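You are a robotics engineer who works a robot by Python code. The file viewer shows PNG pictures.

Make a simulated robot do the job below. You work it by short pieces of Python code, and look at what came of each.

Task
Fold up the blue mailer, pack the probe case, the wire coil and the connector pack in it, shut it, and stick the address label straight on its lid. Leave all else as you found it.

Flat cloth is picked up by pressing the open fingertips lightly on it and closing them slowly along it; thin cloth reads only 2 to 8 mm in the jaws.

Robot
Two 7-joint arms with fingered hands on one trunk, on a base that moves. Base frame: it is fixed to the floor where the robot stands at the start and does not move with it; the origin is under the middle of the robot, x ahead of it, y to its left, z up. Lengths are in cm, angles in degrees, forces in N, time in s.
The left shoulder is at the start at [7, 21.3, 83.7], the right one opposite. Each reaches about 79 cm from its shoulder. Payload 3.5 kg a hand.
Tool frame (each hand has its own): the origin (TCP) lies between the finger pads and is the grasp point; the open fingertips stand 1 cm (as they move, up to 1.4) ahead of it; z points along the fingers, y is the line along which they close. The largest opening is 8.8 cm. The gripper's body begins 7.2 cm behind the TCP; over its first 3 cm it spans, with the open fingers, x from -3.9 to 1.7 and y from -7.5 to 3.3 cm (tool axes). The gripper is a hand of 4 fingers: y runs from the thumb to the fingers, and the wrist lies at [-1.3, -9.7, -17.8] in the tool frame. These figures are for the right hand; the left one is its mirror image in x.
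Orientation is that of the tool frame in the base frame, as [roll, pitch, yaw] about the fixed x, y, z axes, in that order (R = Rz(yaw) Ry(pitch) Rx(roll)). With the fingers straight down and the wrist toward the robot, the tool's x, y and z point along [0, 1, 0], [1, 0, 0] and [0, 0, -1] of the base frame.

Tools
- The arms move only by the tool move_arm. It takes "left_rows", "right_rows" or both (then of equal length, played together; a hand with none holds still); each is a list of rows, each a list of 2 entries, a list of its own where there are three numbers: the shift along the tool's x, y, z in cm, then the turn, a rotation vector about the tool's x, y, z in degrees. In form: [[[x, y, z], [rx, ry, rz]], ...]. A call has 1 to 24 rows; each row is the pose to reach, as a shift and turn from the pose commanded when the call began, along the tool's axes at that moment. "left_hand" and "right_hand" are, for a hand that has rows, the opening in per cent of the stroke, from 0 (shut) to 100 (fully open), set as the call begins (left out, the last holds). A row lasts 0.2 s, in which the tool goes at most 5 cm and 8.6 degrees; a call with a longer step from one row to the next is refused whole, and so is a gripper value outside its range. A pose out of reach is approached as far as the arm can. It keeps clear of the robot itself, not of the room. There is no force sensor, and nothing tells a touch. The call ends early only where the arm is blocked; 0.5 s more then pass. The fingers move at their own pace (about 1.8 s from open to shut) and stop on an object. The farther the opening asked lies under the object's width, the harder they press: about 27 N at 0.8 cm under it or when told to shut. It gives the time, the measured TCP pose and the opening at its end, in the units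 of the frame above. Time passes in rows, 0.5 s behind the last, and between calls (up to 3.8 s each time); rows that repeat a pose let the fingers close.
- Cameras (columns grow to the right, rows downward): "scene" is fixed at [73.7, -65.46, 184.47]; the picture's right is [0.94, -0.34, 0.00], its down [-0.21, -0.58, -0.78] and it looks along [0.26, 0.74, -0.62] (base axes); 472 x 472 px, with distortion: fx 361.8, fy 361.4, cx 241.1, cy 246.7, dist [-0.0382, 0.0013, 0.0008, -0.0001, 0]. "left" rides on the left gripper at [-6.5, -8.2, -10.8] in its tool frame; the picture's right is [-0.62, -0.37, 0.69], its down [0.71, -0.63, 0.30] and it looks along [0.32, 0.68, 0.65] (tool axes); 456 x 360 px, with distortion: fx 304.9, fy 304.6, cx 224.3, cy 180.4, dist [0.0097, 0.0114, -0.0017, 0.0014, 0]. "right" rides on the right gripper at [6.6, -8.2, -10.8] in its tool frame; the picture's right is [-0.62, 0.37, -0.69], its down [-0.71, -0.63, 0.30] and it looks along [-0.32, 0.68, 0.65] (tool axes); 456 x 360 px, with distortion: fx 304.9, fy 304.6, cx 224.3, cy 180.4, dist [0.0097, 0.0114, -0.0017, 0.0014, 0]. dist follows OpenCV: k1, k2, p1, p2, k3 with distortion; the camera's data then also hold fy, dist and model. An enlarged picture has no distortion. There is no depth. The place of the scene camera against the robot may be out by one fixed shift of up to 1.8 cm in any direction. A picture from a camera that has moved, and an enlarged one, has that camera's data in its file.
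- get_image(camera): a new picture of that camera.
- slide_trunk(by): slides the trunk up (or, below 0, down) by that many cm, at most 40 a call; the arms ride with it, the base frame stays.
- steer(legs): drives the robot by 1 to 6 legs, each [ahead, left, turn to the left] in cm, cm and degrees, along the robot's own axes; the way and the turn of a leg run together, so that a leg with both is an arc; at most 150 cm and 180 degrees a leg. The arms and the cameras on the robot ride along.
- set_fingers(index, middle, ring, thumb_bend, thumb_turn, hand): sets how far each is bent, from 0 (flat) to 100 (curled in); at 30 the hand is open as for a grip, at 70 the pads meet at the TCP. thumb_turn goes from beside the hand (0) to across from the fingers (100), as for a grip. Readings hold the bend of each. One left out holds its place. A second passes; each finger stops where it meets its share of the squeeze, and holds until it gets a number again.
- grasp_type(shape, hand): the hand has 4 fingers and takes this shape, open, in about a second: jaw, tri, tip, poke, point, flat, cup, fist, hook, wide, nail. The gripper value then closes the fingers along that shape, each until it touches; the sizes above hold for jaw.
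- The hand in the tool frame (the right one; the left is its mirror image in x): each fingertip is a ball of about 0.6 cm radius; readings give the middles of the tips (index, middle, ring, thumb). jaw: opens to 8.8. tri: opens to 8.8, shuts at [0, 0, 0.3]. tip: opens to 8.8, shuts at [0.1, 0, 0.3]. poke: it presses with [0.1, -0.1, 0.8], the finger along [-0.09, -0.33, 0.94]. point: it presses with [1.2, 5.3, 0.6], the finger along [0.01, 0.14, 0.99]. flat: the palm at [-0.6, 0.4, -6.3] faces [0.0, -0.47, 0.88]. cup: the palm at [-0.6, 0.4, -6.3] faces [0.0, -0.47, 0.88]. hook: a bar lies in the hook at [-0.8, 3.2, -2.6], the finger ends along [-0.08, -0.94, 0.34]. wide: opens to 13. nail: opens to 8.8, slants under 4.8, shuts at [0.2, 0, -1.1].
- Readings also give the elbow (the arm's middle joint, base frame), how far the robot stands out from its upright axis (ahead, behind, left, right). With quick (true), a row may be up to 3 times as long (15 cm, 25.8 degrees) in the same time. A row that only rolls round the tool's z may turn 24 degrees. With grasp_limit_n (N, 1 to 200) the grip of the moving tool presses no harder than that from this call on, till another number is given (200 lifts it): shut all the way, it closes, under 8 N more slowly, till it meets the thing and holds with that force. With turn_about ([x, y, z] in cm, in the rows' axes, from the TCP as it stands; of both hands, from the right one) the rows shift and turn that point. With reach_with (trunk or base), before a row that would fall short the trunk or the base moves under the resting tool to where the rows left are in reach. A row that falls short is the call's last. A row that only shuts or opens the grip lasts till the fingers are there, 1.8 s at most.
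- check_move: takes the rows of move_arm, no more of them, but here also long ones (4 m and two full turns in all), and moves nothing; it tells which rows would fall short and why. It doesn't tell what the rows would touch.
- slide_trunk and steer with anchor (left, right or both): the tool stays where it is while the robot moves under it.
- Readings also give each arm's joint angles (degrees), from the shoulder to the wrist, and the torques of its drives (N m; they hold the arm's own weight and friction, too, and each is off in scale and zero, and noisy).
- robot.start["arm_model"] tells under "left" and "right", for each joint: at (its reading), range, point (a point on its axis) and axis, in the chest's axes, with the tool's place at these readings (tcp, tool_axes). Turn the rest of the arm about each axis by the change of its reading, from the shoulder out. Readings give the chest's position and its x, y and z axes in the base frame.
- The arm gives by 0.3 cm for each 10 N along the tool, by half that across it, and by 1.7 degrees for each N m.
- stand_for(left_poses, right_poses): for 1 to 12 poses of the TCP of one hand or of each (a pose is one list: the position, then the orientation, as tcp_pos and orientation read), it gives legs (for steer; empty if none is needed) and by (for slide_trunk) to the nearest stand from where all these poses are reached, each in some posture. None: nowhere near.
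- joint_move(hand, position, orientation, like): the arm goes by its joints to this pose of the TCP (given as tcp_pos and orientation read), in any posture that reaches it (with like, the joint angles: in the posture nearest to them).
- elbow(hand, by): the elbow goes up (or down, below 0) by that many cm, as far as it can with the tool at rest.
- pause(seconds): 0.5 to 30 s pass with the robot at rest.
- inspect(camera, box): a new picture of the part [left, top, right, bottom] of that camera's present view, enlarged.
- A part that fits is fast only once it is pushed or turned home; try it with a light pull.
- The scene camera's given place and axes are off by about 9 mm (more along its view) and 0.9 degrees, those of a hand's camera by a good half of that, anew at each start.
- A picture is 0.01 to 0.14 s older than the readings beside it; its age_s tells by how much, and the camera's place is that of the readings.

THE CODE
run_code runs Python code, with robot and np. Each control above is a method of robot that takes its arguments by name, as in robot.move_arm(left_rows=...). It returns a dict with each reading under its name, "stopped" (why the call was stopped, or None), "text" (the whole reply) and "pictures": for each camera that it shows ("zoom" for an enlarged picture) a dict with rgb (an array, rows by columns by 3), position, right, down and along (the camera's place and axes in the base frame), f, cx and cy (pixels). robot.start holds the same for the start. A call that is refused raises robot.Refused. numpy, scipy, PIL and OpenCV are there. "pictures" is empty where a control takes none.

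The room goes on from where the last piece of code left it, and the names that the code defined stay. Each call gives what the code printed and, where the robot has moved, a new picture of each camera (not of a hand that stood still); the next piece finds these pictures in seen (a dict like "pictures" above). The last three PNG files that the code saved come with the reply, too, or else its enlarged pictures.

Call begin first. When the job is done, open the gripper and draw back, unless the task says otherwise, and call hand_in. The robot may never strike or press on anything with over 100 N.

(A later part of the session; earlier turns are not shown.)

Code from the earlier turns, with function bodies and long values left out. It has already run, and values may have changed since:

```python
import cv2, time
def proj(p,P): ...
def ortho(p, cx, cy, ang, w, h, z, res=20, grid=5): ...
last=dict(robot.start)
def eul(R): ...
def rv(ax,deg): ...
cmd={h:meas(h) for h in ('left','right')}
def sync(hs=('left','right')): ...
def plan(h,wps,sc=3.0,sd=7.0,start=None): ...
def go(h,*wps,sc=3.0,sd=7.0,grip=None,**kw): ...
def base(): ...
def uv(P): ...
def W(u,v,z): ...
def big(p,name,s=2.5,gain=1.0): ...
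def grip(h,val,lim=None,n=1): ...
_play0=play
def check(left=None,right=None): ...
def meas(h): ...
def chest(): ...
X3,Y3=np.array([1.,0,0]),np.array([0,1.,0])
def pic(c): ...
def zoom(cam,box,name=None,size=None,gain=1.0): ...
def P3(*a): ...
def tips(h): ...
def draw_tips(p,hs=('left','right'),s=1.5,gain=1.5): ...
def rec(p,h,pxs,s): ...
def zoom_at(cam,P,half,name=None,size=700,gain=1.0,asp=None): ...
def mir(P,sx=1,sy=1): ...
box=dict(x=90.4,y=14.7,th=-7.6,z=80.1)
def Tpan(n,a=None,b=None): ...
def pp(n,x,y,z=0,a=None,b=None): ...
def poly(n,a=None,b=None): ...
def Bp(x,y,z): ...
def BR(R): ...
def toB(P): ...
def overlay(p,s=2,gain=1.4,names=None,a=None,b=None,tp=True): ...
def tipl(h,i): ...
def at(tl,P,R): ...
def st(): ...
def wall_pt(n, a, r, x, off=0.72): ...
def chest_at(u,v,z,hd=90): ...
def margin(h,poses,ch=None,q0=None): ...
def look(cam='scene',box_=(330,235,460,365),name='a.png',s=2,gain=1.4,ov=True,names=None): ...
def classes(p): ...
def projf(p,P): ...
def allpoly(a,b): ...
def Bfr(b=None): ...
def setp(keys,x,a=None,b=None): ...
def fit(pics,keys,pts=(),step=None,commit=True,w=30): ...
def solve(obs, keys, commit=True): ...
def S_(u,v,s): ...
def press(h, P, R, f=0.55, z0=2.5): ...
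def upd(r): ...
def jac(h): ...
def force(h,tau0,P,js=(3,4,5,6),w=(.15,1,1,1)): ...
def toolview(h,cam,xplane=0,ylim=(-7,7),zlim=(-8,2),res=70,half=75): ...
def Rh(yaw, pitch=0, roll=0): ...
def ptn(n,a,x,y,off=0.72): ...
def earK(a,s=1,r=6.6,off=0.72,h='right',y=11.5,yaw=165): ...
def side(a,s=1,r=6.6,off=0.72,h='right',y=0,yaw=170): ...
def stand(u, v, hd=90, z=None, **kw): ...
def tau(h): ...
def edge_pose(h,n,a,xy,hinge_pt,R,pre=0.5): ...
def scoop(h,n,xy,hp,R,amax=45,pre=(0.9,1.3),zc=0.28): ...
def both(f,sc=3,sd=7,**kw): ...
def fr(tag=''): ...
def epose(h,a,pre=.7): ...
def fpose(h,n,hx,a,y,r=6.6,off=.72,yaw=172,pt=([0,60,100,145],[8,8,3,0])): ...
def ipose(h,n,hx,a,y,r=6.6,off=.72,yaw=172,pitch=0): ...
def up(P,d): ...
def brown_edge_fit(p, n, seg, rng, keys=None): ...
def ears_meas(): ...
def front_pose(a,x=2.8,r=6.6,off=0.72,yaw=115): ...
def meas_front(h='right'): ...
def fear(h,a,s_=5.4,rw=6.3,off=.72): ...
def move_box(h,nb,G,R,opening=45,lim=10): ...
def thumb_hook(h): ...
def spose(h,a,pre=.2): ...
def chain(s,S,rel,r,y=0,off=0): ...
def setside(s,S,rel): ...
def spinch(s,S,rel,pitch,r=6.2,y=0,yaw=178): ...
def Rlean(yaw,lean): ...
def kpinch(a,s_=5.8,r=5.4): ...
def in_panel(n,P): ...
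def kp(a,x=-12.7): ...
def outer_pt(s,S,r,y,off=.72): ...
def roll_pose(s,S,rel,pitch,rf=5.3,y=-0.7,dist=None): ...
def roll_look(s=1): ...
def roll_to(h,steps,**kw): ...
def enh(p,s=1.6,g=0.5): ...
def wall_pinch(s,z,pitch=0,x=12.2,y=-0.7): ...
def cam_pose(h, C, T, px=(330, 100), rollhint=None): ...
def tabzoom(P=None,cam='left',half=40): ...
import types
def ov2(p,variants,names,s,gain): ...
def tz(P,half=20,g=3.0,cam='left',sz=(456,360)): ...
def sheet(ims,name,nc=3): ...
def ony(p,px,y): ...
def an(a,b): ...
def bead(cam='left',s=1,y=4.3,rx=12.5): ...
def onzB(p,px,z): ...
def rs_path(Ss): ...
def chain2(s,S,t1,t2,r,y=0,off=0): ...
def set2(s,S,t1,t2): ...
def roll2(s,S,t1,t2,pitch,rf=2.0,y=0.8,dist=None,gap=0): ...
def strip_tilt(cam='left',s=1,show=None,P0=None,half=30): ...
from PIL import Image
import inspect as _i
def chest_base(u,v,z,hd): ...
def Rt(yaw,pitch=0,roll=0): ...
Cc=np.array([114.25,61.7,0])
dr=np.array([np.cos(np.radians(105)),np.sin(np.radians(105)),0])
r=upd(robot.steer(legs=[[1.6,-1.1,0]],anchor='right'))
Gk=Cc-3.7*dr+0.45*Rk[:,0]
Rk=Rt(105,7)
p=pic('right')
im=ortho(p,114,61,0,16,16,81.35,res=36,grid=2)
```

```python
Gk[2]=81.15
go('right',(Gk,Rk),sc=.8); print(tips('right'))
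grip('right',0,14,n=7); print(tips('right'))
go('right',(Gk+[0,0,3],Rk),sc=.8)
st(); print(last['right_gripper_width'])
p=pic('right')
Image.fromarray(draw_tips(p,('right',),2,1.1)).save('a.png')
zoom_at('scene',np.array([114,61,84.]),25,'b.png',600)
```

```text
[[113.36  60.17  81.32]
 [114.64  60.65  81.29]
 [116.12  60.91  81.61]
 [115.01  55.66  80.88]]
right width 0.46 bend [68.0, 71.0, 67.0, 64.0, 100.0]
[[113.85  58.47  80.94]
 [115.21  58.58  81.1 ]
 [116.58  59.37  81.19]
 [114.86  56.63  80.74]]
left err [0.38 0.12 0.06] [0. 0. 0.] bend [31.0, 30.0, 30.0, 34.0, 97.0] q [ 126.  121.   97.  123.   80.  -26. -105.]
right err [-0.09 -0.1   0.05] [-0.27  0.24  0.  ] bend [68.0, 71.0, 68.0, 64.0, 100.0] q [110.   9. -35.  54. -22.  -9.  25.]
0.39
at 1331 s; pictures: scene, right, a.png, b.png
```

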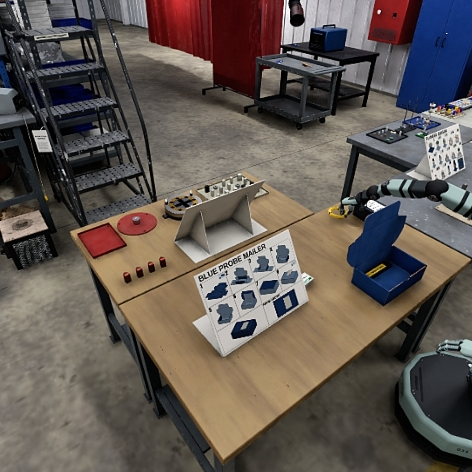

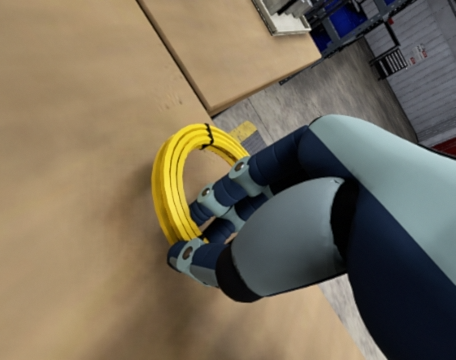

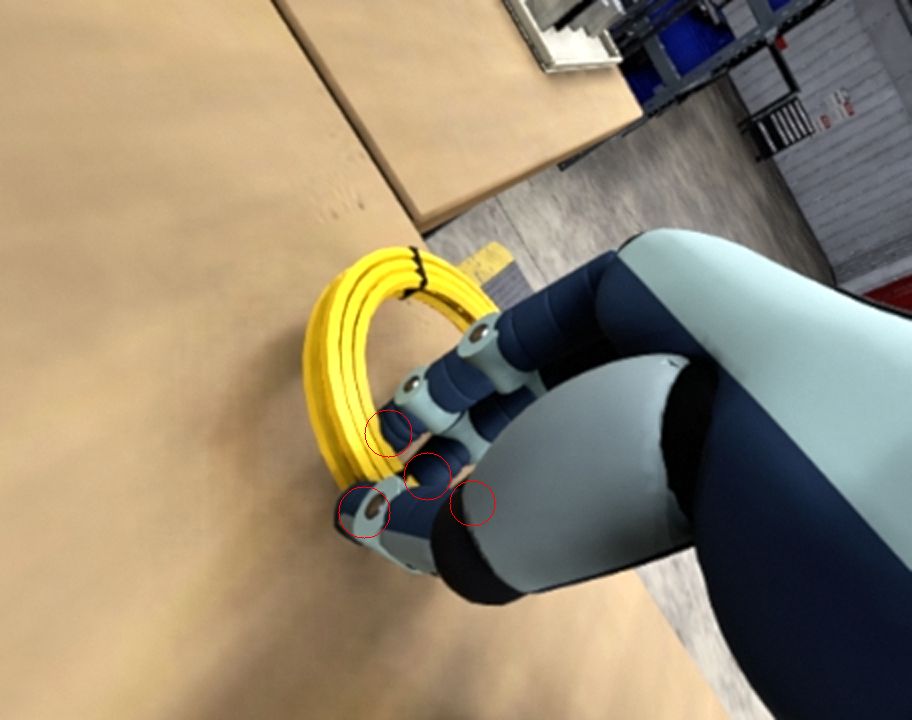

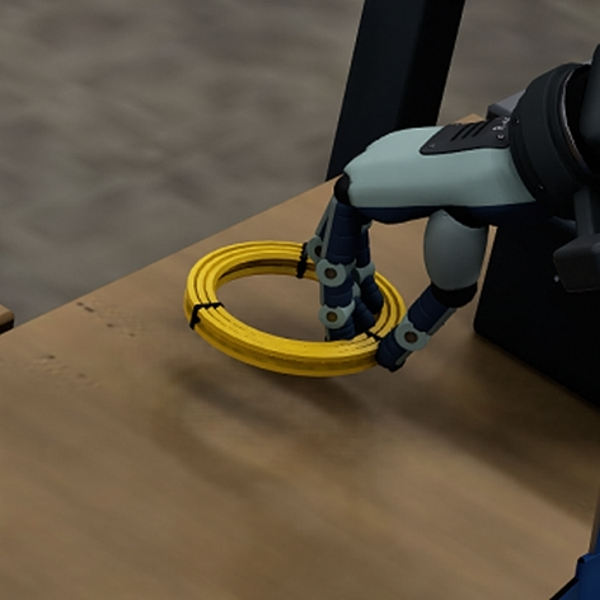

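```python
a=zoom('right',[120,100,300,280]); upd(robot.pause(seconds=3)); b=zoom('right',[120,100,300,280])
print(np.abs(cv2.GaussianBlur(a['rgb'],(0,0),2).astype(float)-cv2.GaussianBlur(b['rgb'],(0,0),2)).mean(), last['right_gripper_width'],last['right_bend'])
go('right',(np.array([116,54,92.]),Rk),sc=1.5)
go('right',(np.array([127,42,92.5]),Rk),(np.array([129,30,90.]),Rt(105,3)),sc=2)
c=zoom('right',[120,100,300,280])
print(last['right_gripper_width'],last['right_bend']); st()
sheet([x['rgb'] for x in (a,b,c)],'a.png',3)
```

```text
4.757468323586744 0.4 [67.0, 70.0, 69.0, 64.0, 100.0]
0.3 [66.0, 70.0, 69.0, 64.0, 100.0]
left err [0.37 0.14 0.06] [0. 0. 0.] bend [31.0, 30.0, 30.0, 34.0, 97.0] q [ 126.  121.   96.  123.   80.  -25. -105.]
right err [-0.29 -0.15 -0.14] [-0.2   0.36 -0.1 ] bend [66.0, 70.0, 69.0, 64.0, 100.0] q [148.  -5. -55. 139. -42.  18. -16.]
at 1342 s; pictures: scene, right, a.png
```

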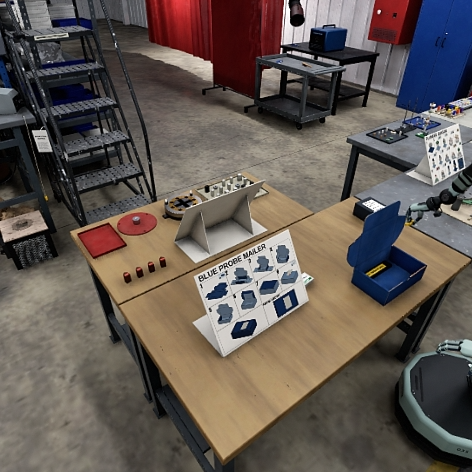

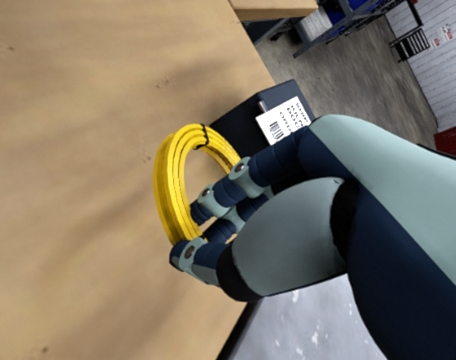

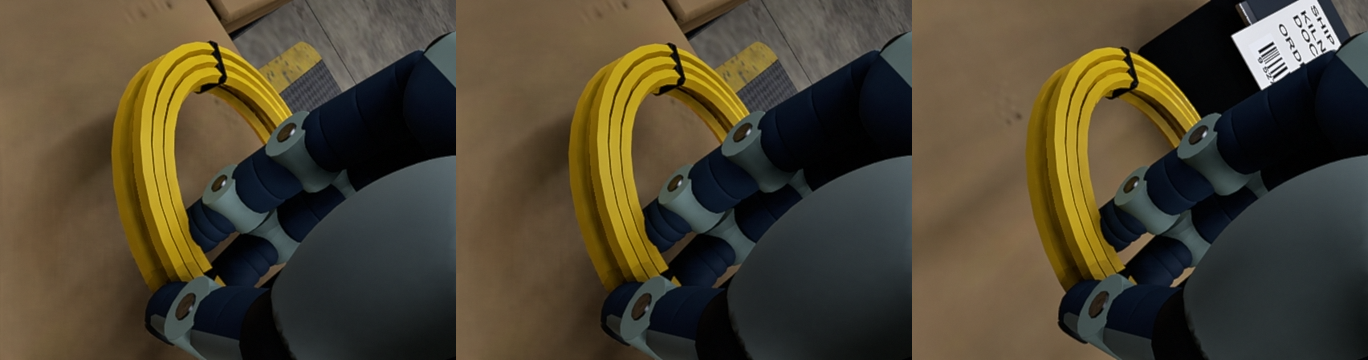

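```python
go('right',(np.array([128,27,84.]),Rt(108,0)),sc=2)
b0=base(); a=np.radians(b0[2]); d=W(100,-35.8,0)[:2]-b0[:2]
leg=[float(d@[np.cos(a),np.sin(a)]),float(d@[-np.sin(a),np.cos(a)]),0]
print(leg)
r=upd(robot.steer(legs=[[0,0,-20]],anchor='right')); print(r['stopped']); sync(); print(cmd['right'][0],cmd['left'][0],np.round(last['right_joint angles']))
b0=base(); a=np.radians(b0[2]); d=W(100,-35.8,0)[:2]-b0[:2]
leg=[float(d@[np.cos(a),np.sin(a)]),float(d@[-np.sin(a),np.cos(a)]),0]
r=upd(robot.steer(legs=[leg,[0,0,float(107.5-b0[2])]],anchor='right')); print(r['stopped']); sync(); print(cmd['right'][0],cmd['left'][0],np.round(last['right_joint angles']))
print(chest()[0],uv(base()[:2]),base()[2]-17.5,last['right_gripper_width'])
zoom('right',[120,100,300,280],'a.png',500)
```

```text
[4.048255195268177, 21.09423992702213, 0]
None
[127.61  27.15  84.  ] [ 68.2  -13.64  95.97] [139. -15. -36. 136. -39.  26.  -8.]
None
[128.1   26.91  83.96] [58.54 -2.12 95.65] [126.  -2. -32.  89. -43.   2. -13.]
[ 99.5  -31.96 107.39] [ 99.56 -35.62] 89.2 0.28
at 1356 s; pictures: scene, right, left, a.png
```

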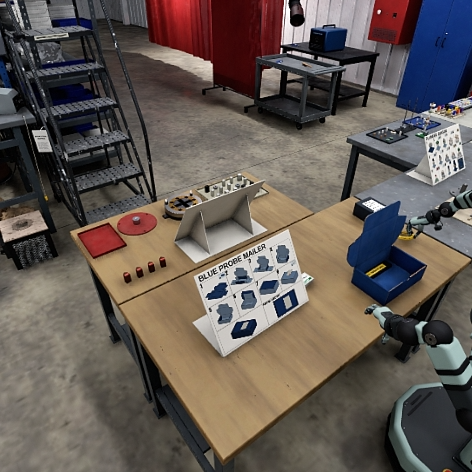

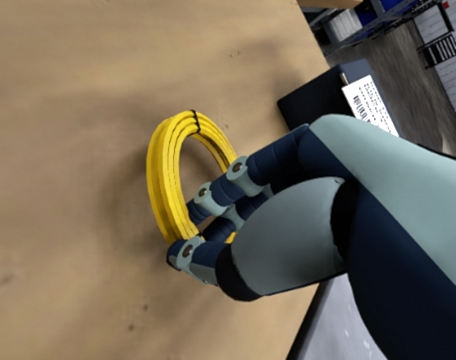

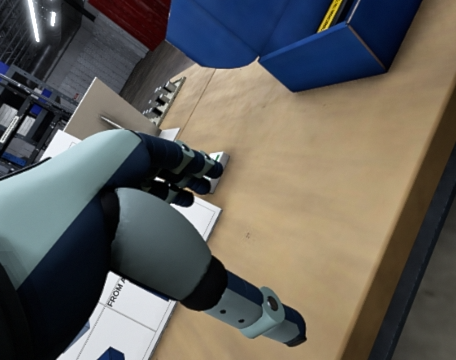

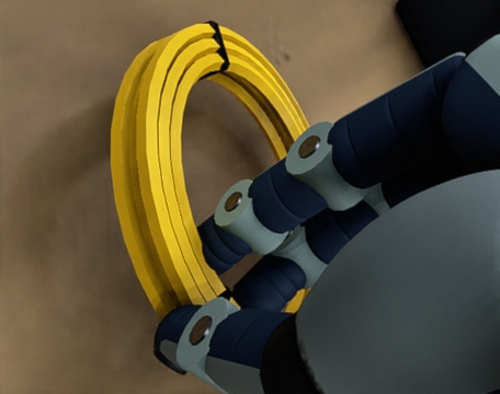

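```python
Rq=Rh(150,0)
go('right',(np.array([126,15,92.]),Rt(130,0)),(Bp(12,-3,13),Rh(145,0)),(Bp(-0.7,-2.0,12),Rq),sc=2.2)
st(); print(last['right_gripper_width'])
go('right',(Bp(-0.7,-2.0,5),Rq),sc=1.5)
p=pic('right')
Image.fromarray(overlay(p,2,1.8,names=['base','K','lid','dR','dL','IR','IL','F','sR','sL'])).save('a.png')
Image.fromarray(np.clip(ortho(p,box['x'],box['y'],box['th'],30,22,86.3,res=26)*1.6,0,255).astype(np.uint8)).save('b.png')
```

```text
left err [-0.14 -0.01 -0.01] [-0.31  0.06  0.4 ] bend [31.0, 30.0, 30.0, 34.0, 97.0] q [ 127.  122.   99.  128.   82.  -26. -101.]
right err [ 0.03  0.52 -0.04] [ 0.18  0.13 -0.25] bend [67.0, 70.0, 72.0, 65.0, 100.0] q [150. -11.  18. 106. -23.  -9. -30.]
0.26
at 1366 s; pictures: scene, right, a.png, b.png
```

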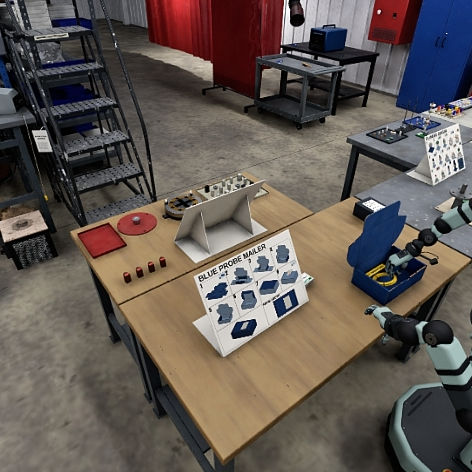

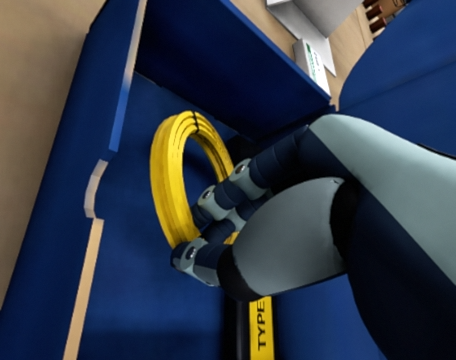

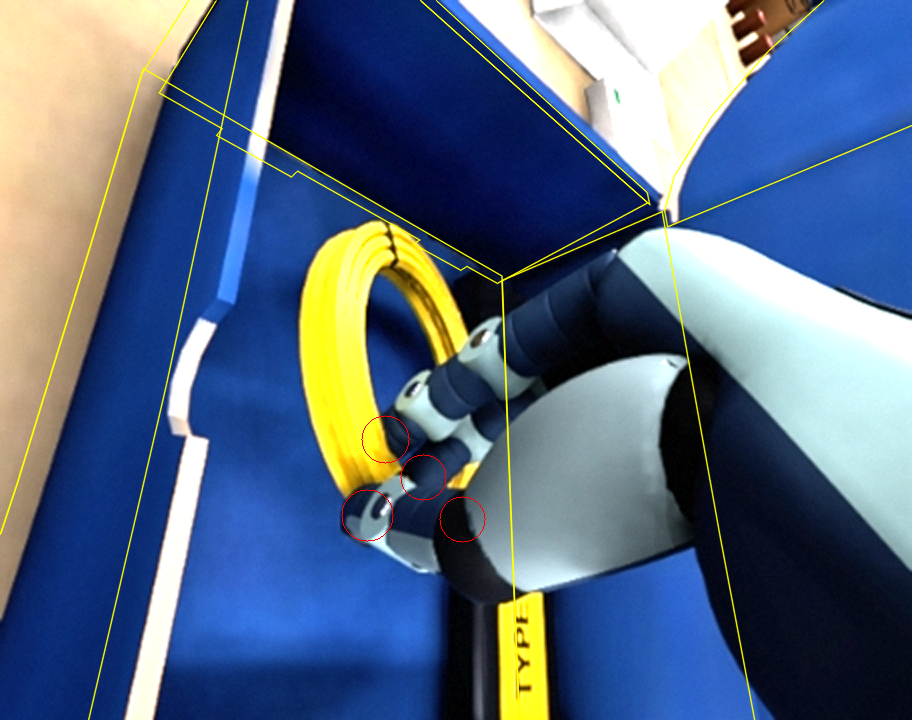

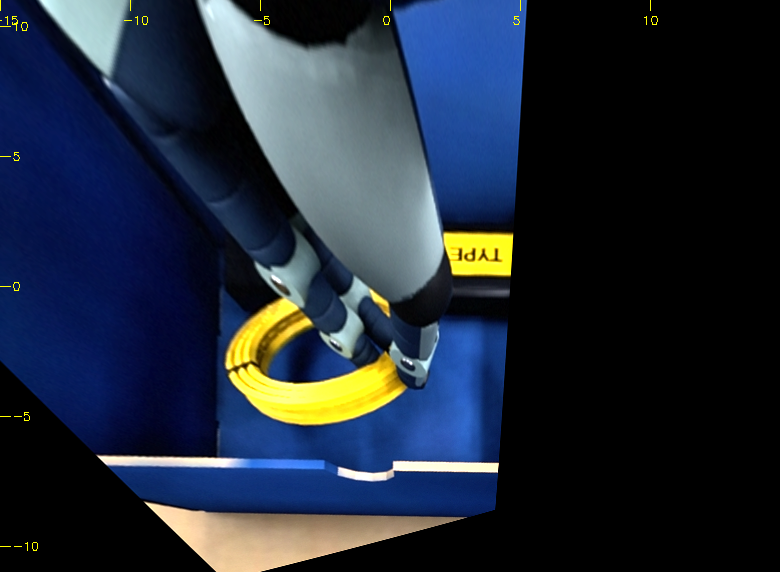

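```python
pz=zoom('right',[130,95,270,265]); ps=zoom_at('scene',Bp(-3,-1,6),22)
def ymask(p):
    im=p['rgb'].astype(int); return ((im[...,0]>70)&(im[...,1]>55)&(im[...,2]<0.35*im[...,0])).astype(np.uint8)
def ring_mask(p,c,n,sc=1):
    n=n/np.linalg.norm(n); e1=np.cross(n,[0,1,0.]); e1/=np.linalg.norm(e1); e2=np.cross(n,e1)
    m=np.zeros(p['rgb'].shape[:2],np.uint8); th=np.linspace(0,2*np.pi,37)
    Q=[proj(p,c+r*(np.cos(th)[:,None]*e1+np.sin(th)[:,None]*e2)+z*n) for r in (3.3,4.6) for z in (-.65,.65)]
    for i in range(36):
        h=cv2.convexHull(np.round(np.vstack([q[i:i+2] for q in Q])*4).astype(np.int32)); cv2.fillConvexPoly(m,h,1,8,2)
    return m
from scipy.optimize import minimize
M=ymask(pz); im=pz['rgb'].astype(int)
bg=((im[...,2]>1.8*im[...,0])&(im[...,2]>35)); bg[:, int(bg.shape[1]*0.5):]&=False
def cost(x):
    m=ring_mask(pz,x[:3],np.array([x[3],x[4],1.])); 
    T=tips('right'); mid=(T[3]+T[:2].mean(0))/2; n=np.array([x[3],x[4],1.]); n/=np.linalg.norm(n); d=mid-x[:3]; 
    return (M&(1-m)).sum()*1.5+(m&bg).sum()+0.1*(m&(1-M)).sum()+800*((np.linalg.norm(d-(d@n)*n)-3.9)**2+(d@n)**2)
best=min((minimize(cost,np.r_[Bp(-4,-1,6.3),a,b],method='Nelder-Mead',options=dict(maxfev=500,initial_simplex=np.r_[Bp(-4,-1,6.3),a,b]+np.vstack([np.zeros(5),np.diag([.8,.8,.8,.25,.25])]))) for a,b in [(0.4,0),(0.4,0.3),(0.5,-0.3)]),key=lambda s:s.fun)
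x=best.x; nC=np.array([x[3],x[4],1.]); nC/=np.linalg.norm(nC); print(best.fun,toB(x[:3]),nC,np.degrees(np.arccos(nC[2])))
ims=[]
for p in (pz,ps):
    o=np.clip(p['rgb']*1.5,0,255).astype(np.uint8); cs,_=cv2.findContours(ring_mask(p,x[:3],nC),cv2.RETR_LIST,cv2.CHAIN_APPROX_NONE); cv2.drawContours(o,cs,-1,(255,0,0),1); ims.append(cv2.resize(o,(500,500)))
sheet(ims,'a.png',2)
```

```text
11021.907573409562 [-3.59 -0.24  6.6 ] [ 0.4  -0.29  0.87] 29.711784304349976
at 1368 s; pictures: a.png
```

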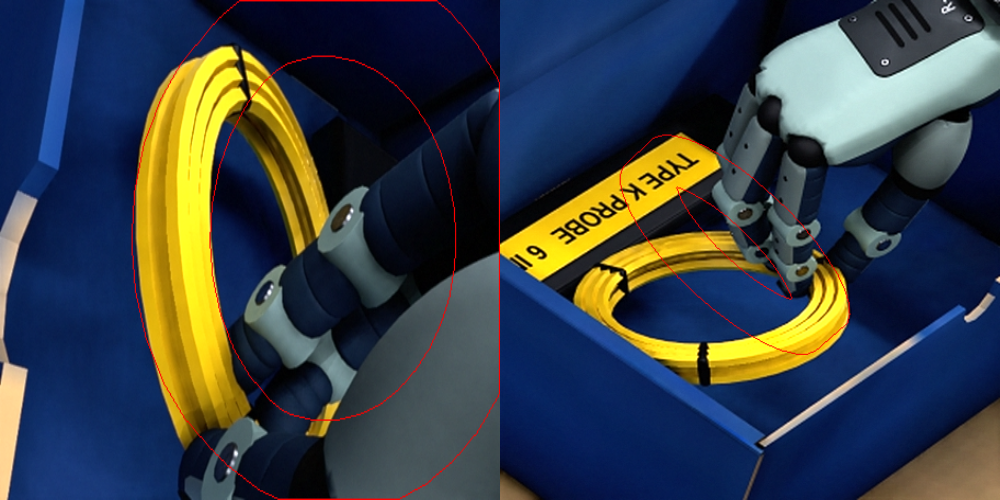

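```python
def bgm(p):
    im=p['rgb'].astype(int); return ((im[...,2]>2.5*im[...,0])&(im[...,2]>30))
M=ymask(pz); bg=bgm(pz); H_,W_=M.shape
yy,xx=np.mgrid[:H_,:W_]; bg&=~((yy/H_>0.36+ (0.75-xx/W_)*0.9)&(xx/W_>0.42)); bg|=((xx/W_>0.67)&(yy/H_<0.25))
Ms=ymask(ps); Hs,Ws=Ms.shape; yy,xx=np.mgrid[:Hs,:Ws]; Ms[(yy/Hs<0.46)|((yy/Hs<0.62-xx/Ws*0.62))]=0; bs=bgm(ps)&(yy/Hs<0.66)&(xx/Ws>0.2)
def cost(x):
    n=np.array([x[3],x[4],1.]); m=ring_mask(pz,x[:3],n); ms=ring_mask(ps,x[:3]+[x[5],x[6],0],n)
    T=tips('right'); mid=(T[3]+T[:2].mean(0))/2; n/=np.linalg.norm(n); d=mid-x[:3]
    return (M&(1-m)).sum()*1.5+(m&bg).sum()+(Ms&(1-ms)).sum()*1.5+(ms&bs).sum()+800*((np.linalg.norm(d-(d@n)*n)-3.9)**2+(d@n)**2)+500*(x[5]**2+x[6]**2)
best=min((minimize(cost,np.r_[Bp(-4,-2,5.5),a,b,0,0],method='Nelder-Mead',options=dict(maxfev=700,initial_simplex=np.r_[Bp(-4,-2,5.5),a,b,0,0]+np.vstack([np.zeros(7),np.diag([.8,.8,.8,.25,.25,.5,.5])]))) for a,b in [(0.2,0.2),(0.3,0.3)]),key=lambda s:s.fun)
x=best.x; nC=np.array([x[3],x[4],1.]); nC/=np.linalg.norm(nC); print(best.fun,toB(x[:3]),nC,np.degrees(np.arccos(nC[2])),x[5:],toB(tips('right')))
ims=[]
for p,o_ in ((pz,[0,0,0]),(ps,[x[5],x[6],0])):
    o=np.clip(p['rgb']*1.5,0,255).astype(np.uint8); cs,_=cv2.findContours(ring_mask(p,x[:3]+o_,nC),cv2.RETR_LIST,cv2.CHAIN_APPROX_NONE); cv2.drawContours(o,cs,-1,(255,0,0),1); ims.append(cv2.resize(o,(500,500)))
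sheet(ims,'a.png',2)
```

```text
3105.7099656446153 [-3.72 -0.03  3.63] [-0.09  0.37  0.93] 22.29935391176244 [ 0.16 -0.09] [[-1.37 -1.76  4.62]
 [-0.62 -0.59  4.74]
 [ 0.36  0.39  5.11]
 [ 0.57 -2.31  4.79]]
at 1368 s; pictures: a.png
```

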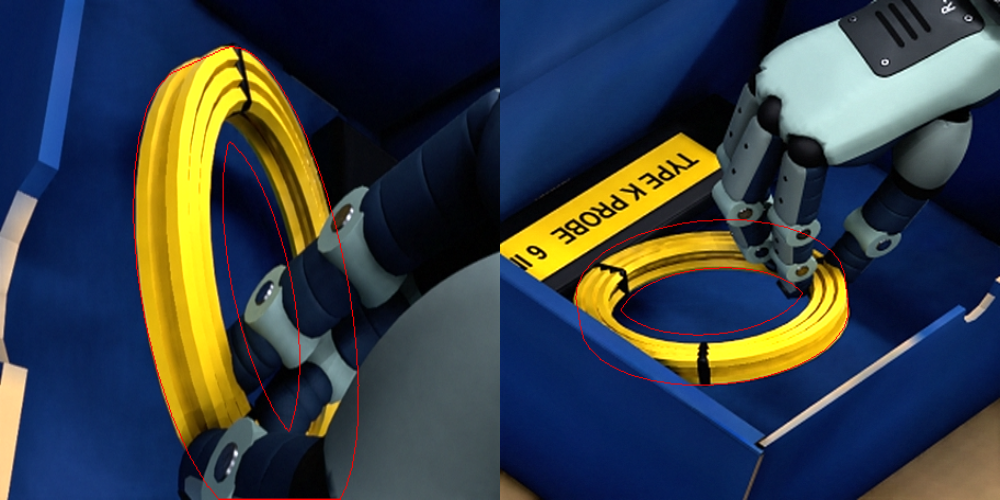

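```python
Rq2=BR(rv(X3,5))@BR(np.eye(3)).T@Rq
go('right',(Bp(-1.2,-2.5,4.2),Rq2),sc=.6)
go('right',(Bp(-1.2,-2.6,1.5),Rq2),sc=.4,grasp_limit_n=6)
st(); print(toB(tips('right')))
a=tz(Bp(-3,-1,3),22,1.5,'scene',(480,480))
grip('right',32,None,n=4)
go('right',(Bp(-1.2,-2.5,5),Rq2),sc=1)
go('right',(Bp(2,-1,13),Rh(130,10)),sc=2)
b=tz(Bp(-3,-1,3),22,1.5,'scene',(480,480)); sheet([a,b],'a.png',2)
p=pic('right')
Image.fromarray(np.clip(ortho(p,box['x'],box['y'],box['th'],30,22,81.6,res=26)*1.6,0,255).astype(np.uint8)).save('b.png')
```

```text
left err [ 0.01 -0.07  0.02] [-0.18  0.1   0.4 ] bend [31.0, 30.0, 30.0, 34.0, 97.0] q [ 127.  122.   99.  128.   82.  -26. -101.]
right err [-0.14  0.36  0.13] [ 0.51 -0.06 -0.04] bend [68.0, 70.0, 73.0, 64.0, 100.0] q [134. -11.  22. 108. -13.  10. -42.]
[[-2.12 -2.32  1.2 ]
 [-1.37 -1.17  1.43]
 [-0.18 -0.28  2.03]
 [ 0.04 -2.9   1.24]]
right width 2.8 bend [57.0, 57.0, 57.0, 58.0, 100.0]
at 1378 s; pictures: scene, right, a.png, b.png
```

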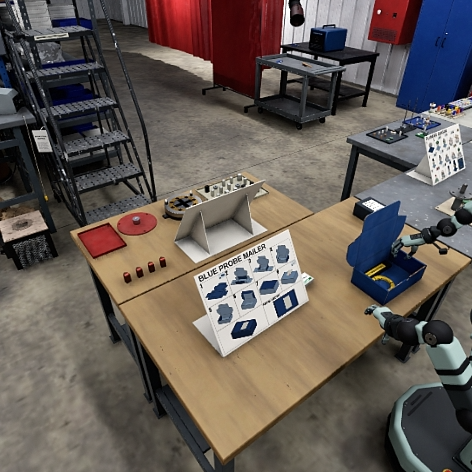

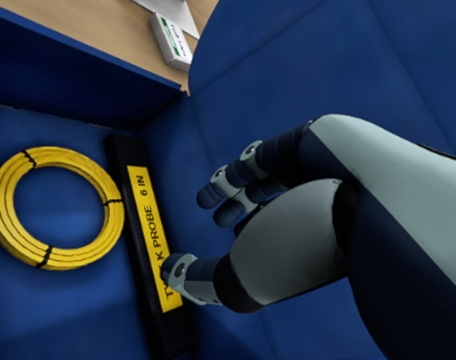

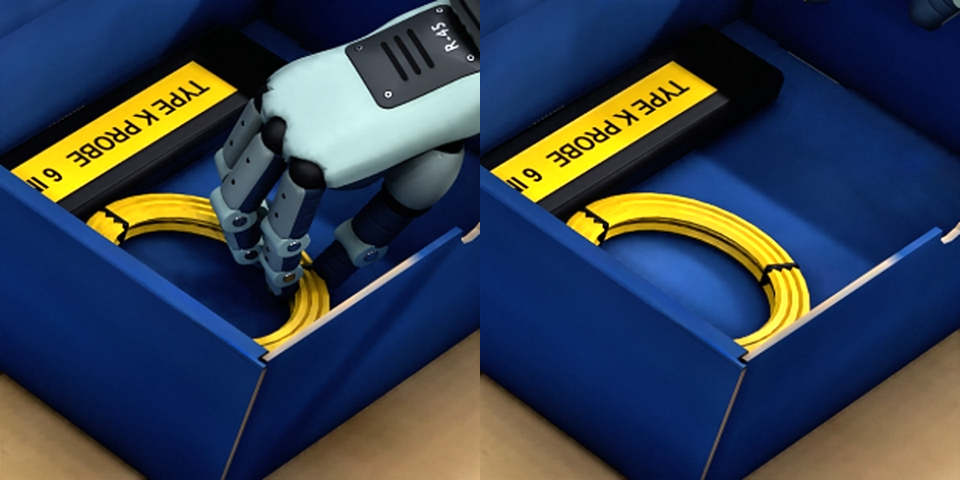

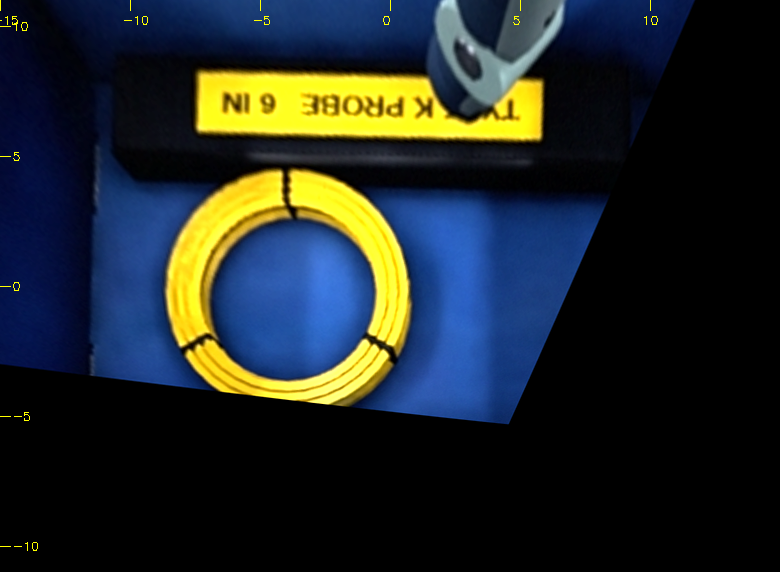

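```python
PP=[zoom_at('right',np.array([67,38,81.]),45)]
go('right',(Bp(10,-3,16),Rh(130,10)),(Bp(27,-3,17),Rh(130,10)),grip=100)
go('left',(np.array([64,14,94.]),Rt(80,15)))
PP.append(zoom_at('left',np.array([67,38,81.]),70))
go('left',(np.array([66,24,90.]),Rt(85,15)),sc=2)
PP.append(zoom_at('left',np.array([67,38,81.]),100))
st()
sheet([ortho(p,66,38,0,20,20,82,res=22,grid=2) for p in PP],'b.png',3)
big(PP[2],'a.png',1.8,1.0)
```

```text
left err [-0.22  0.18 -0.04] [0.01 0.1  0.1 ] bend [31.0, 30.0, 30.0, 34.0, 97.0] q [112.  75.  72. 109.  42.  20. -67.]
right err [-0.01  0.09 -0.2 ] [ 0.23  0.2  -0.35] bend [31.0, 30.0, 30.0, 34.0, 97.0] q [170.  30. -11. 124. -16. -14. -58.]
at 1387 s; pictures: scene, right, left, b.png, a.png
```

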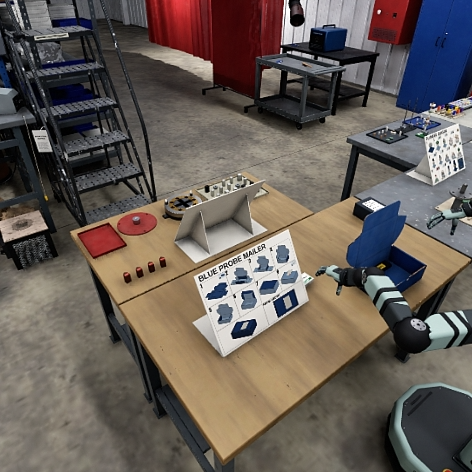

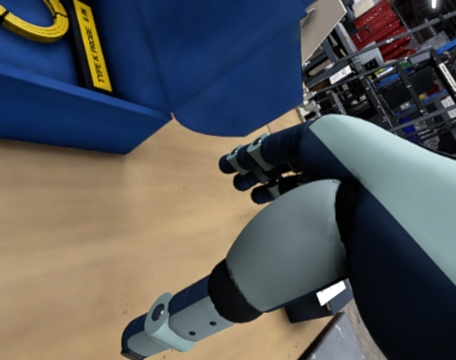

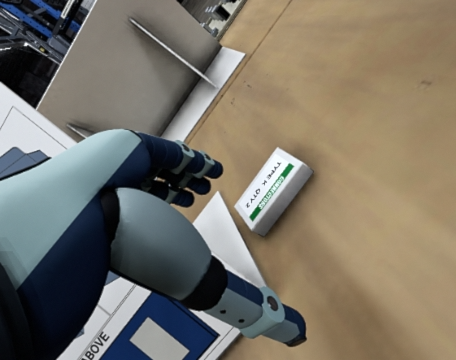

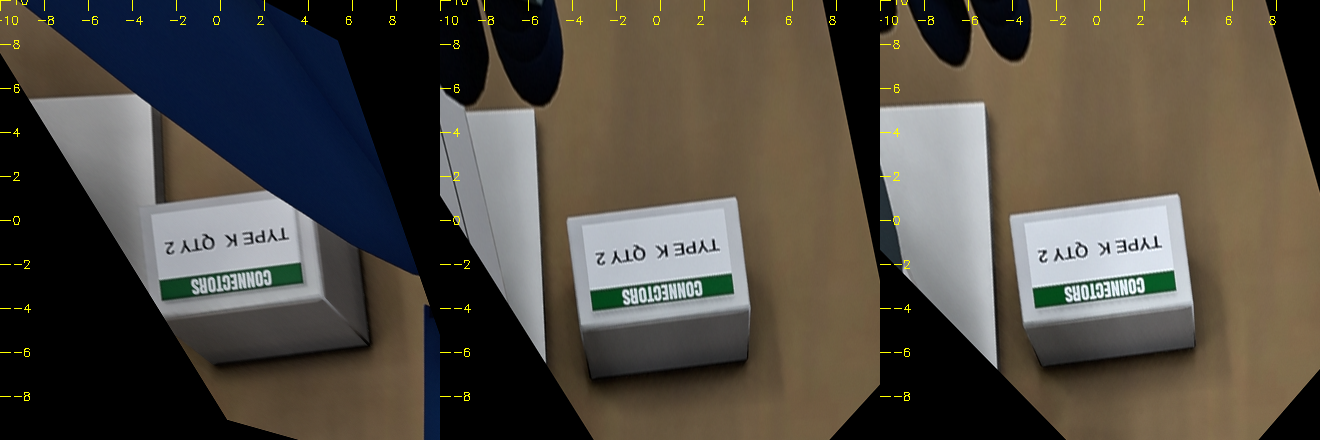

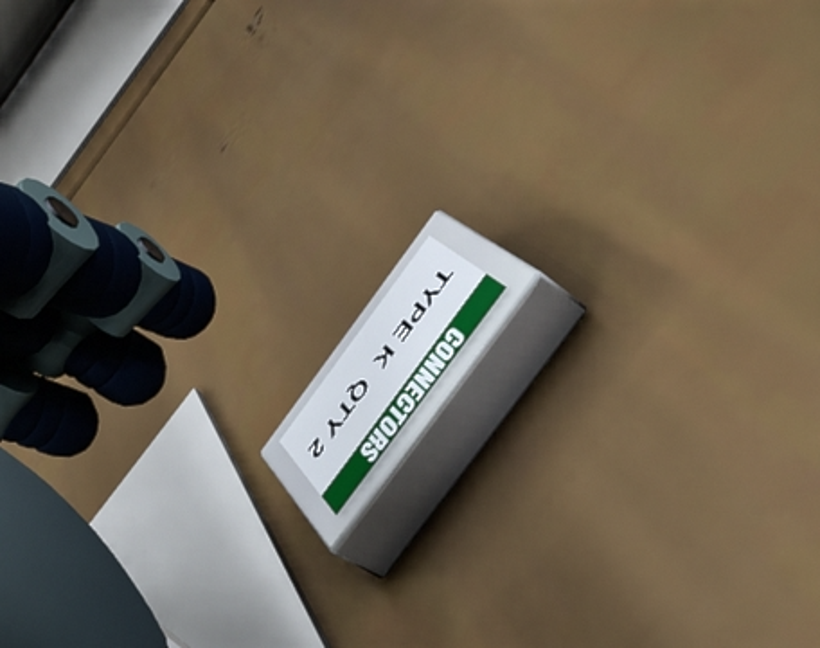

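```python
pr=pic('right'); ps=zoom_at('scene',Bp(-8,3,12),60)
Image.fromarray(overlay(pr,2,1.6,names=['base','K','lid','dR','dL','SR','F','sR','sL'])).save('b.png')
Image.fromarray(overlay(ps,2,1.3,names=['base','K','lid','dR','dL','SL','F','T'])).save('a.png')
print(poly('dL'))
```

```text
[[ 83.75  25.17  88.01]
 [ 82.95  25.16  88.01]
 [ 81.55  25.19  88.6 ]
 [ 79.54  25.34  90.39]
 [ 77.84  25.55  92.78]
 [ 76.84  25.76  94.97]
 [ 76.82  26.37 100.84]
 [ 83.72  26.75 103.23]]
at 1389 s; pictures: b.png, a.png
```

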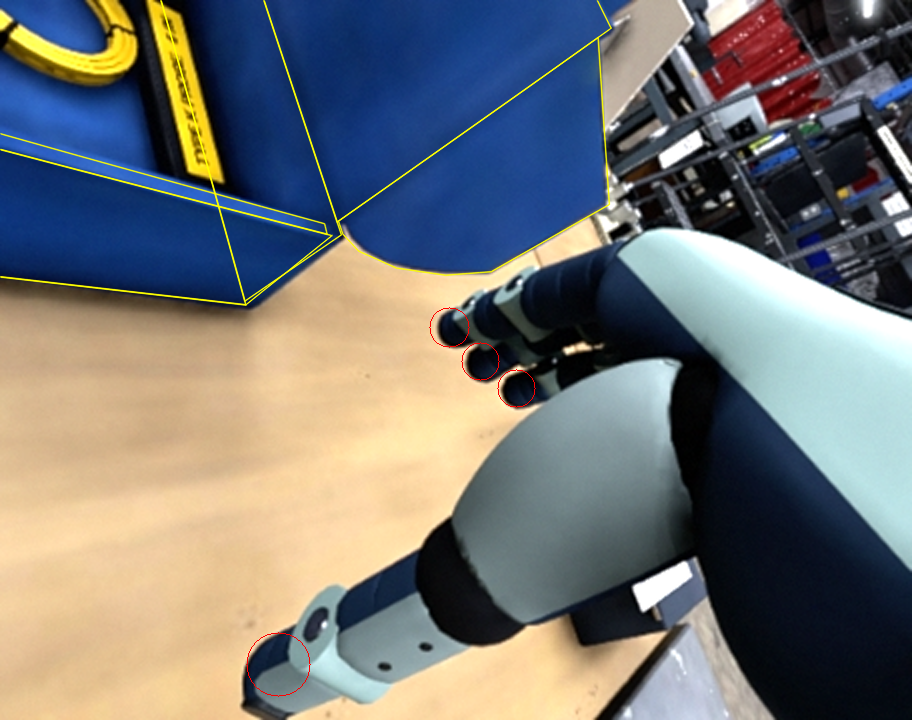

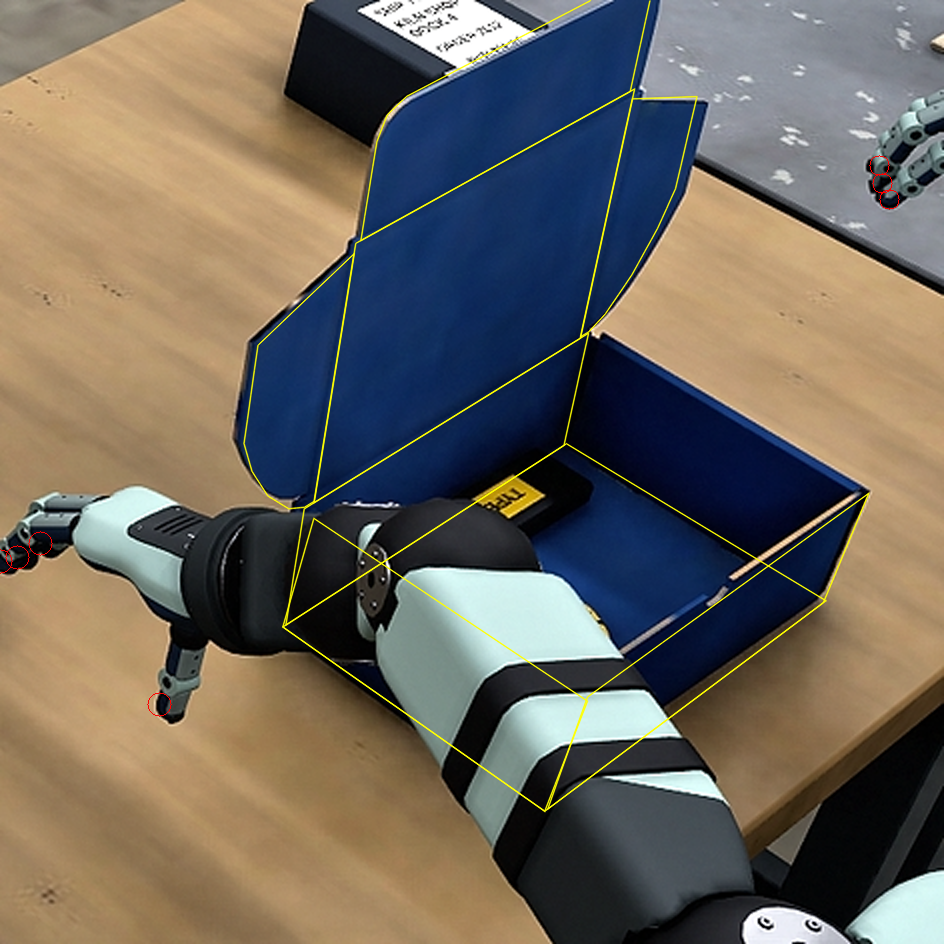

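```python
Rn=Rt(95,2); Gn=np.array([66.1,36.2,81.25])
print([(round(m[0]),np.round(m[1]),np.round(m[2][3])) for m in margin('left',[(Gn,Rn)],q0=last['left_joint angles'])])
go('left',(np.array([66,27,84.5]),Rt(90,6)),sc=2,grip=85)
go('left',(Gn+[0,0,2.6],Rn),sc=1.2)
st(); print(tips('left'))
p=pic('left')
im=ortho(p,66,38,0,20,20,82,res=28,grid=2)
for t in tips('left'): cv2.circle(im,(int(280+(t[0]-66)*28),int(280-(t[1]-38)*28)),17,(255,0,0),1)
Image.fromarray(im).save('b.png')
zoom_at('scene',np.array([72,30,90.]),45,'a.png',700,1.2)
```

```text
[(53, array([107.,  35.,  45.,  61.,  31.,  -3., -48.]), array([ 63.,   0., 112.]))]
left err [-0.22  0.01 -0.23] [-0.4  -0.04  0.1 ] bend [36.0, 36.0, 36.0, 37.0, 98.0] q [102.  40.  67.  59.  45.   3. -61.]
right err [ 0.01  0.09 -0.21] [ 0.3   0.26 -0.35] bend [31.0, 30.0, 30.0, 34.0, 97.0] q [170.  30. -11. 124. -16. -14. -58.]
[[65.92 40.52 83.41]
 [64.61 40.45 83.46]
 [63.16 40.37 83.75]
 [66.19 31.83 83.27]]
at 1396 s; pictures: scene, left, b.png, a.png
```

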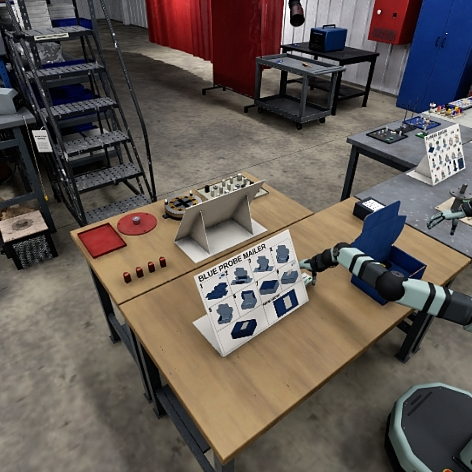

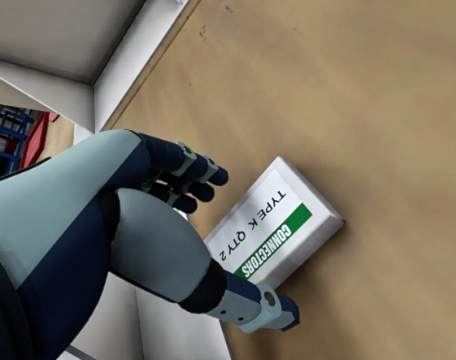

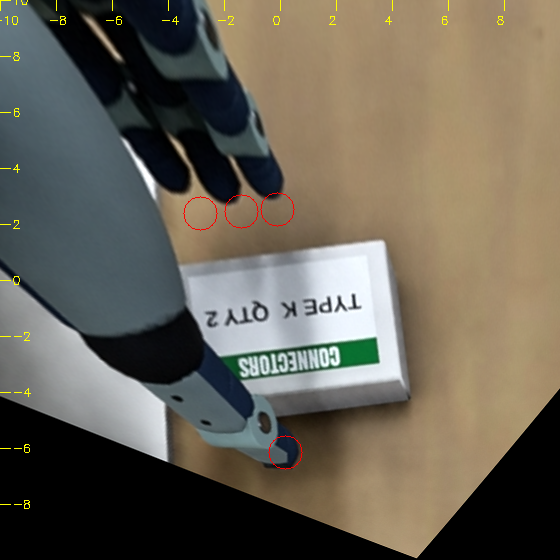

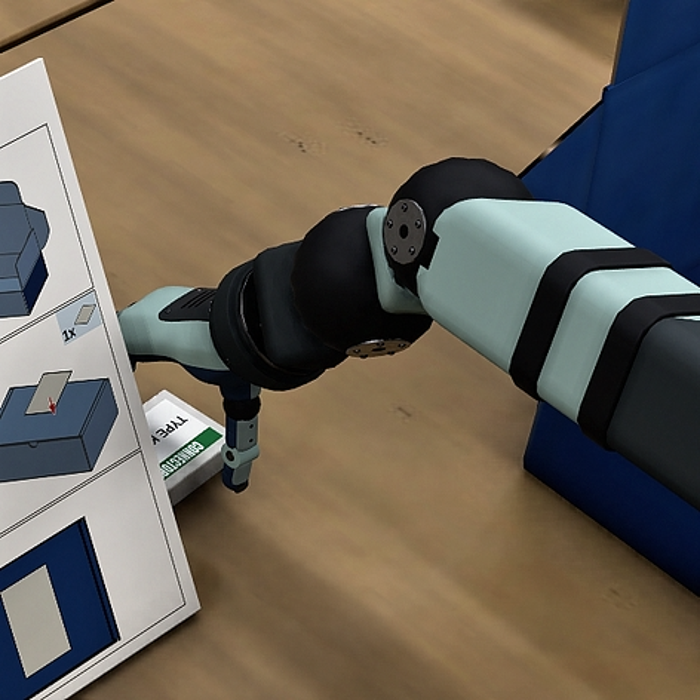

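```python
Rn=Rt(96,2); Gn=np.array([66.8,36.5,81.3])
go('left',(Gn+[0,0,1.6],Rn),(Gn,Rn),sc=1)
grip('left',0,12,n=7); print(tips('left'))
go('left',(Gn+[-.2,0,1.5],Rn),sc=.8)
a=pic('left')
go('left',(np.array([66.5,25,83.5]),Rt(90,2)),sc=1.5)
st(); print(last['left_gripper_width'])
p=pic('left'); z=cmd['left'][0][2]+0.7
Image.fromarray(ortho(p,66.5,25,0,20,20,z,res=28,grid=2)).save('b.png')
```

```text
left width 4.65 bend [48.0, 48.0, 49.0, 49.0, 100.0]
[[66.94 39.62 80.9 ]
 [65.43 39.46 80.99]
 [64.   39.2  81.27]
 [67.07 33.56 80.73]]
left err [-0.19  0.08 -0.06] [-0.4 -0.   0. ] bend [48.0, 48.0, 48.0, 49.0, 100.0] q [106.  62.  70.  97.  49.  16. -59.]
right err [ 0.14  0.18 -0.08] [ 0.23  0.2  -0.35] bend [31.0, 30.0, 30.0, 34.0, 97.0] q [170.  30. -11. 124. -16. -14. -58.]
4.67
at 1406 s; pictures: scene, left, b.png
```

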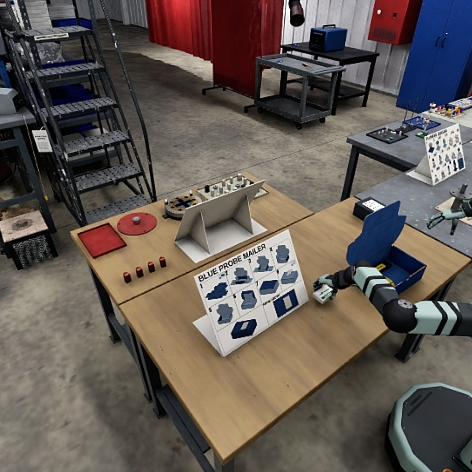

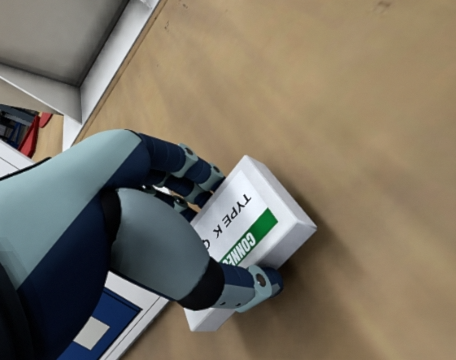

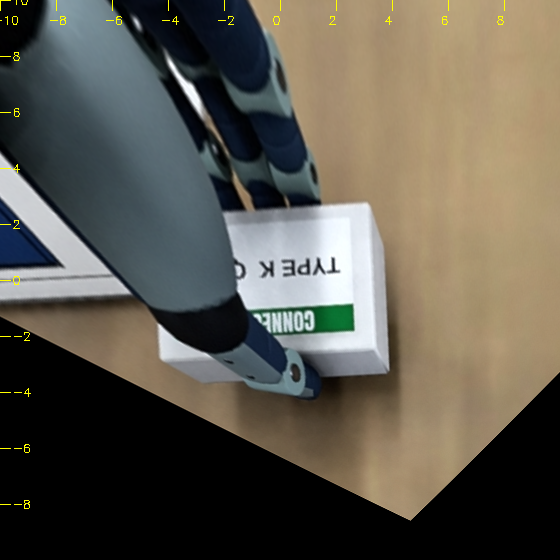

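```python
Rm=Rh(87,2)
wps=[(np.array([66,18,85.]),Rt(90,2)),(np.array([68,16,91.5]),Rt(88,2)),(Bp(5.8,-0.2,11.4),Rm)]
print([(round(m[0]),np.round(m[1])) for m in margin('left',wps,q0=last['left_joint angles'])])
go('left',*wps,sc=2.2)
go('left',(Bp(5.8,0.1,4),Rm),sc=1.5)
st(); print(last['left_gripper_width'])
p=pic('left')
Image.fromarray(overlay(p,2,1.8,names=['base','K','IR','F','sR','sL'])).save('a.png')
zoom_at('scene',Bp(2,-1,4),30,'b.png',700,1.5)
```

```text
[(29, array([119.,  74.,  60., 115.,  53.,  19., -54.])), (20, array([134.,  73.,  59., 121.,  64.,  13., -46.])), (23, array([135.,   0.,  59., 109.,  59.,   6.,  15.]))]
Traceback (most recent call last):
  File "code221", line 4, in <module>
    go('left',*wps,sc=2.2)
    ~~^^^^^^^^^^^^^^^^^^^^
  File "code7", line 37, in go
    return play(**{h:plan(h,wps,sc,sd),h[0]+'h':grip},**kw)
  File "code28", line 13, in play
    return _play0(left,right,lh,rh,**kw)
  File "code30", line 2, in meas
    def meas(h): return RT.T@(np.array(last[h+'_tcp_pos'],float)-oT), RT.T@Rm(last[h+'_orientation'])
                                                                           ~~^^^^^^^^^^^^^^^^^^^^^^^^
TypeError: 'numpy.ndarray' object is not callable
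at 1413 s; pictures: scene, left
```

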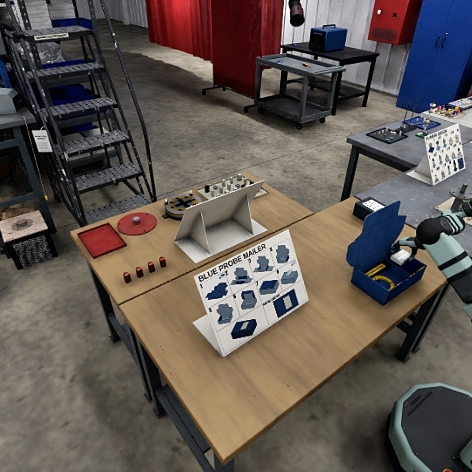

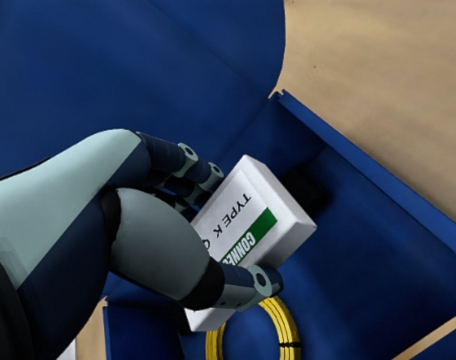

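```python
Rpk=Rm.copy()
from scipy.spatial.transform import Rotation as _Ro
def Rm(e): return _Ro.from_euler('xyz',e,degrees=True).as_matrix()
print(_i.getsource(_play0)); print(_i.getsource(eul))
st(); print(toB(cmd['left'][0]),toB(meas('left')[0]))
import types,dis
used={}
for n,f in list(globals().items()):
    if isinstance(f,types.FunctionType) and f.__globals__ is globals():
        def walk(c):
            for ins in dis.get_instructions(c):
                if ins.opname=='LOAD_GLOBAL': used.setdefault(ins.argval,set()).add(n)
            for k in c.co_consts:
                if isinstance(k,types.CodeType): walk(k)
        walk(f.__code__)
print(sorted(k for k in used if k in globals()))
```

```text
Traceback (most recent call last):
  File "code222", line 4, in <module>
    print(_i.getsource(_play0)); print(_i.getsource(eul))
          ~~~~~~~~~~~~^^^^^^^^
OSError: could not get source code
at 1413 s; pictures: none, as the robot has not moved
```

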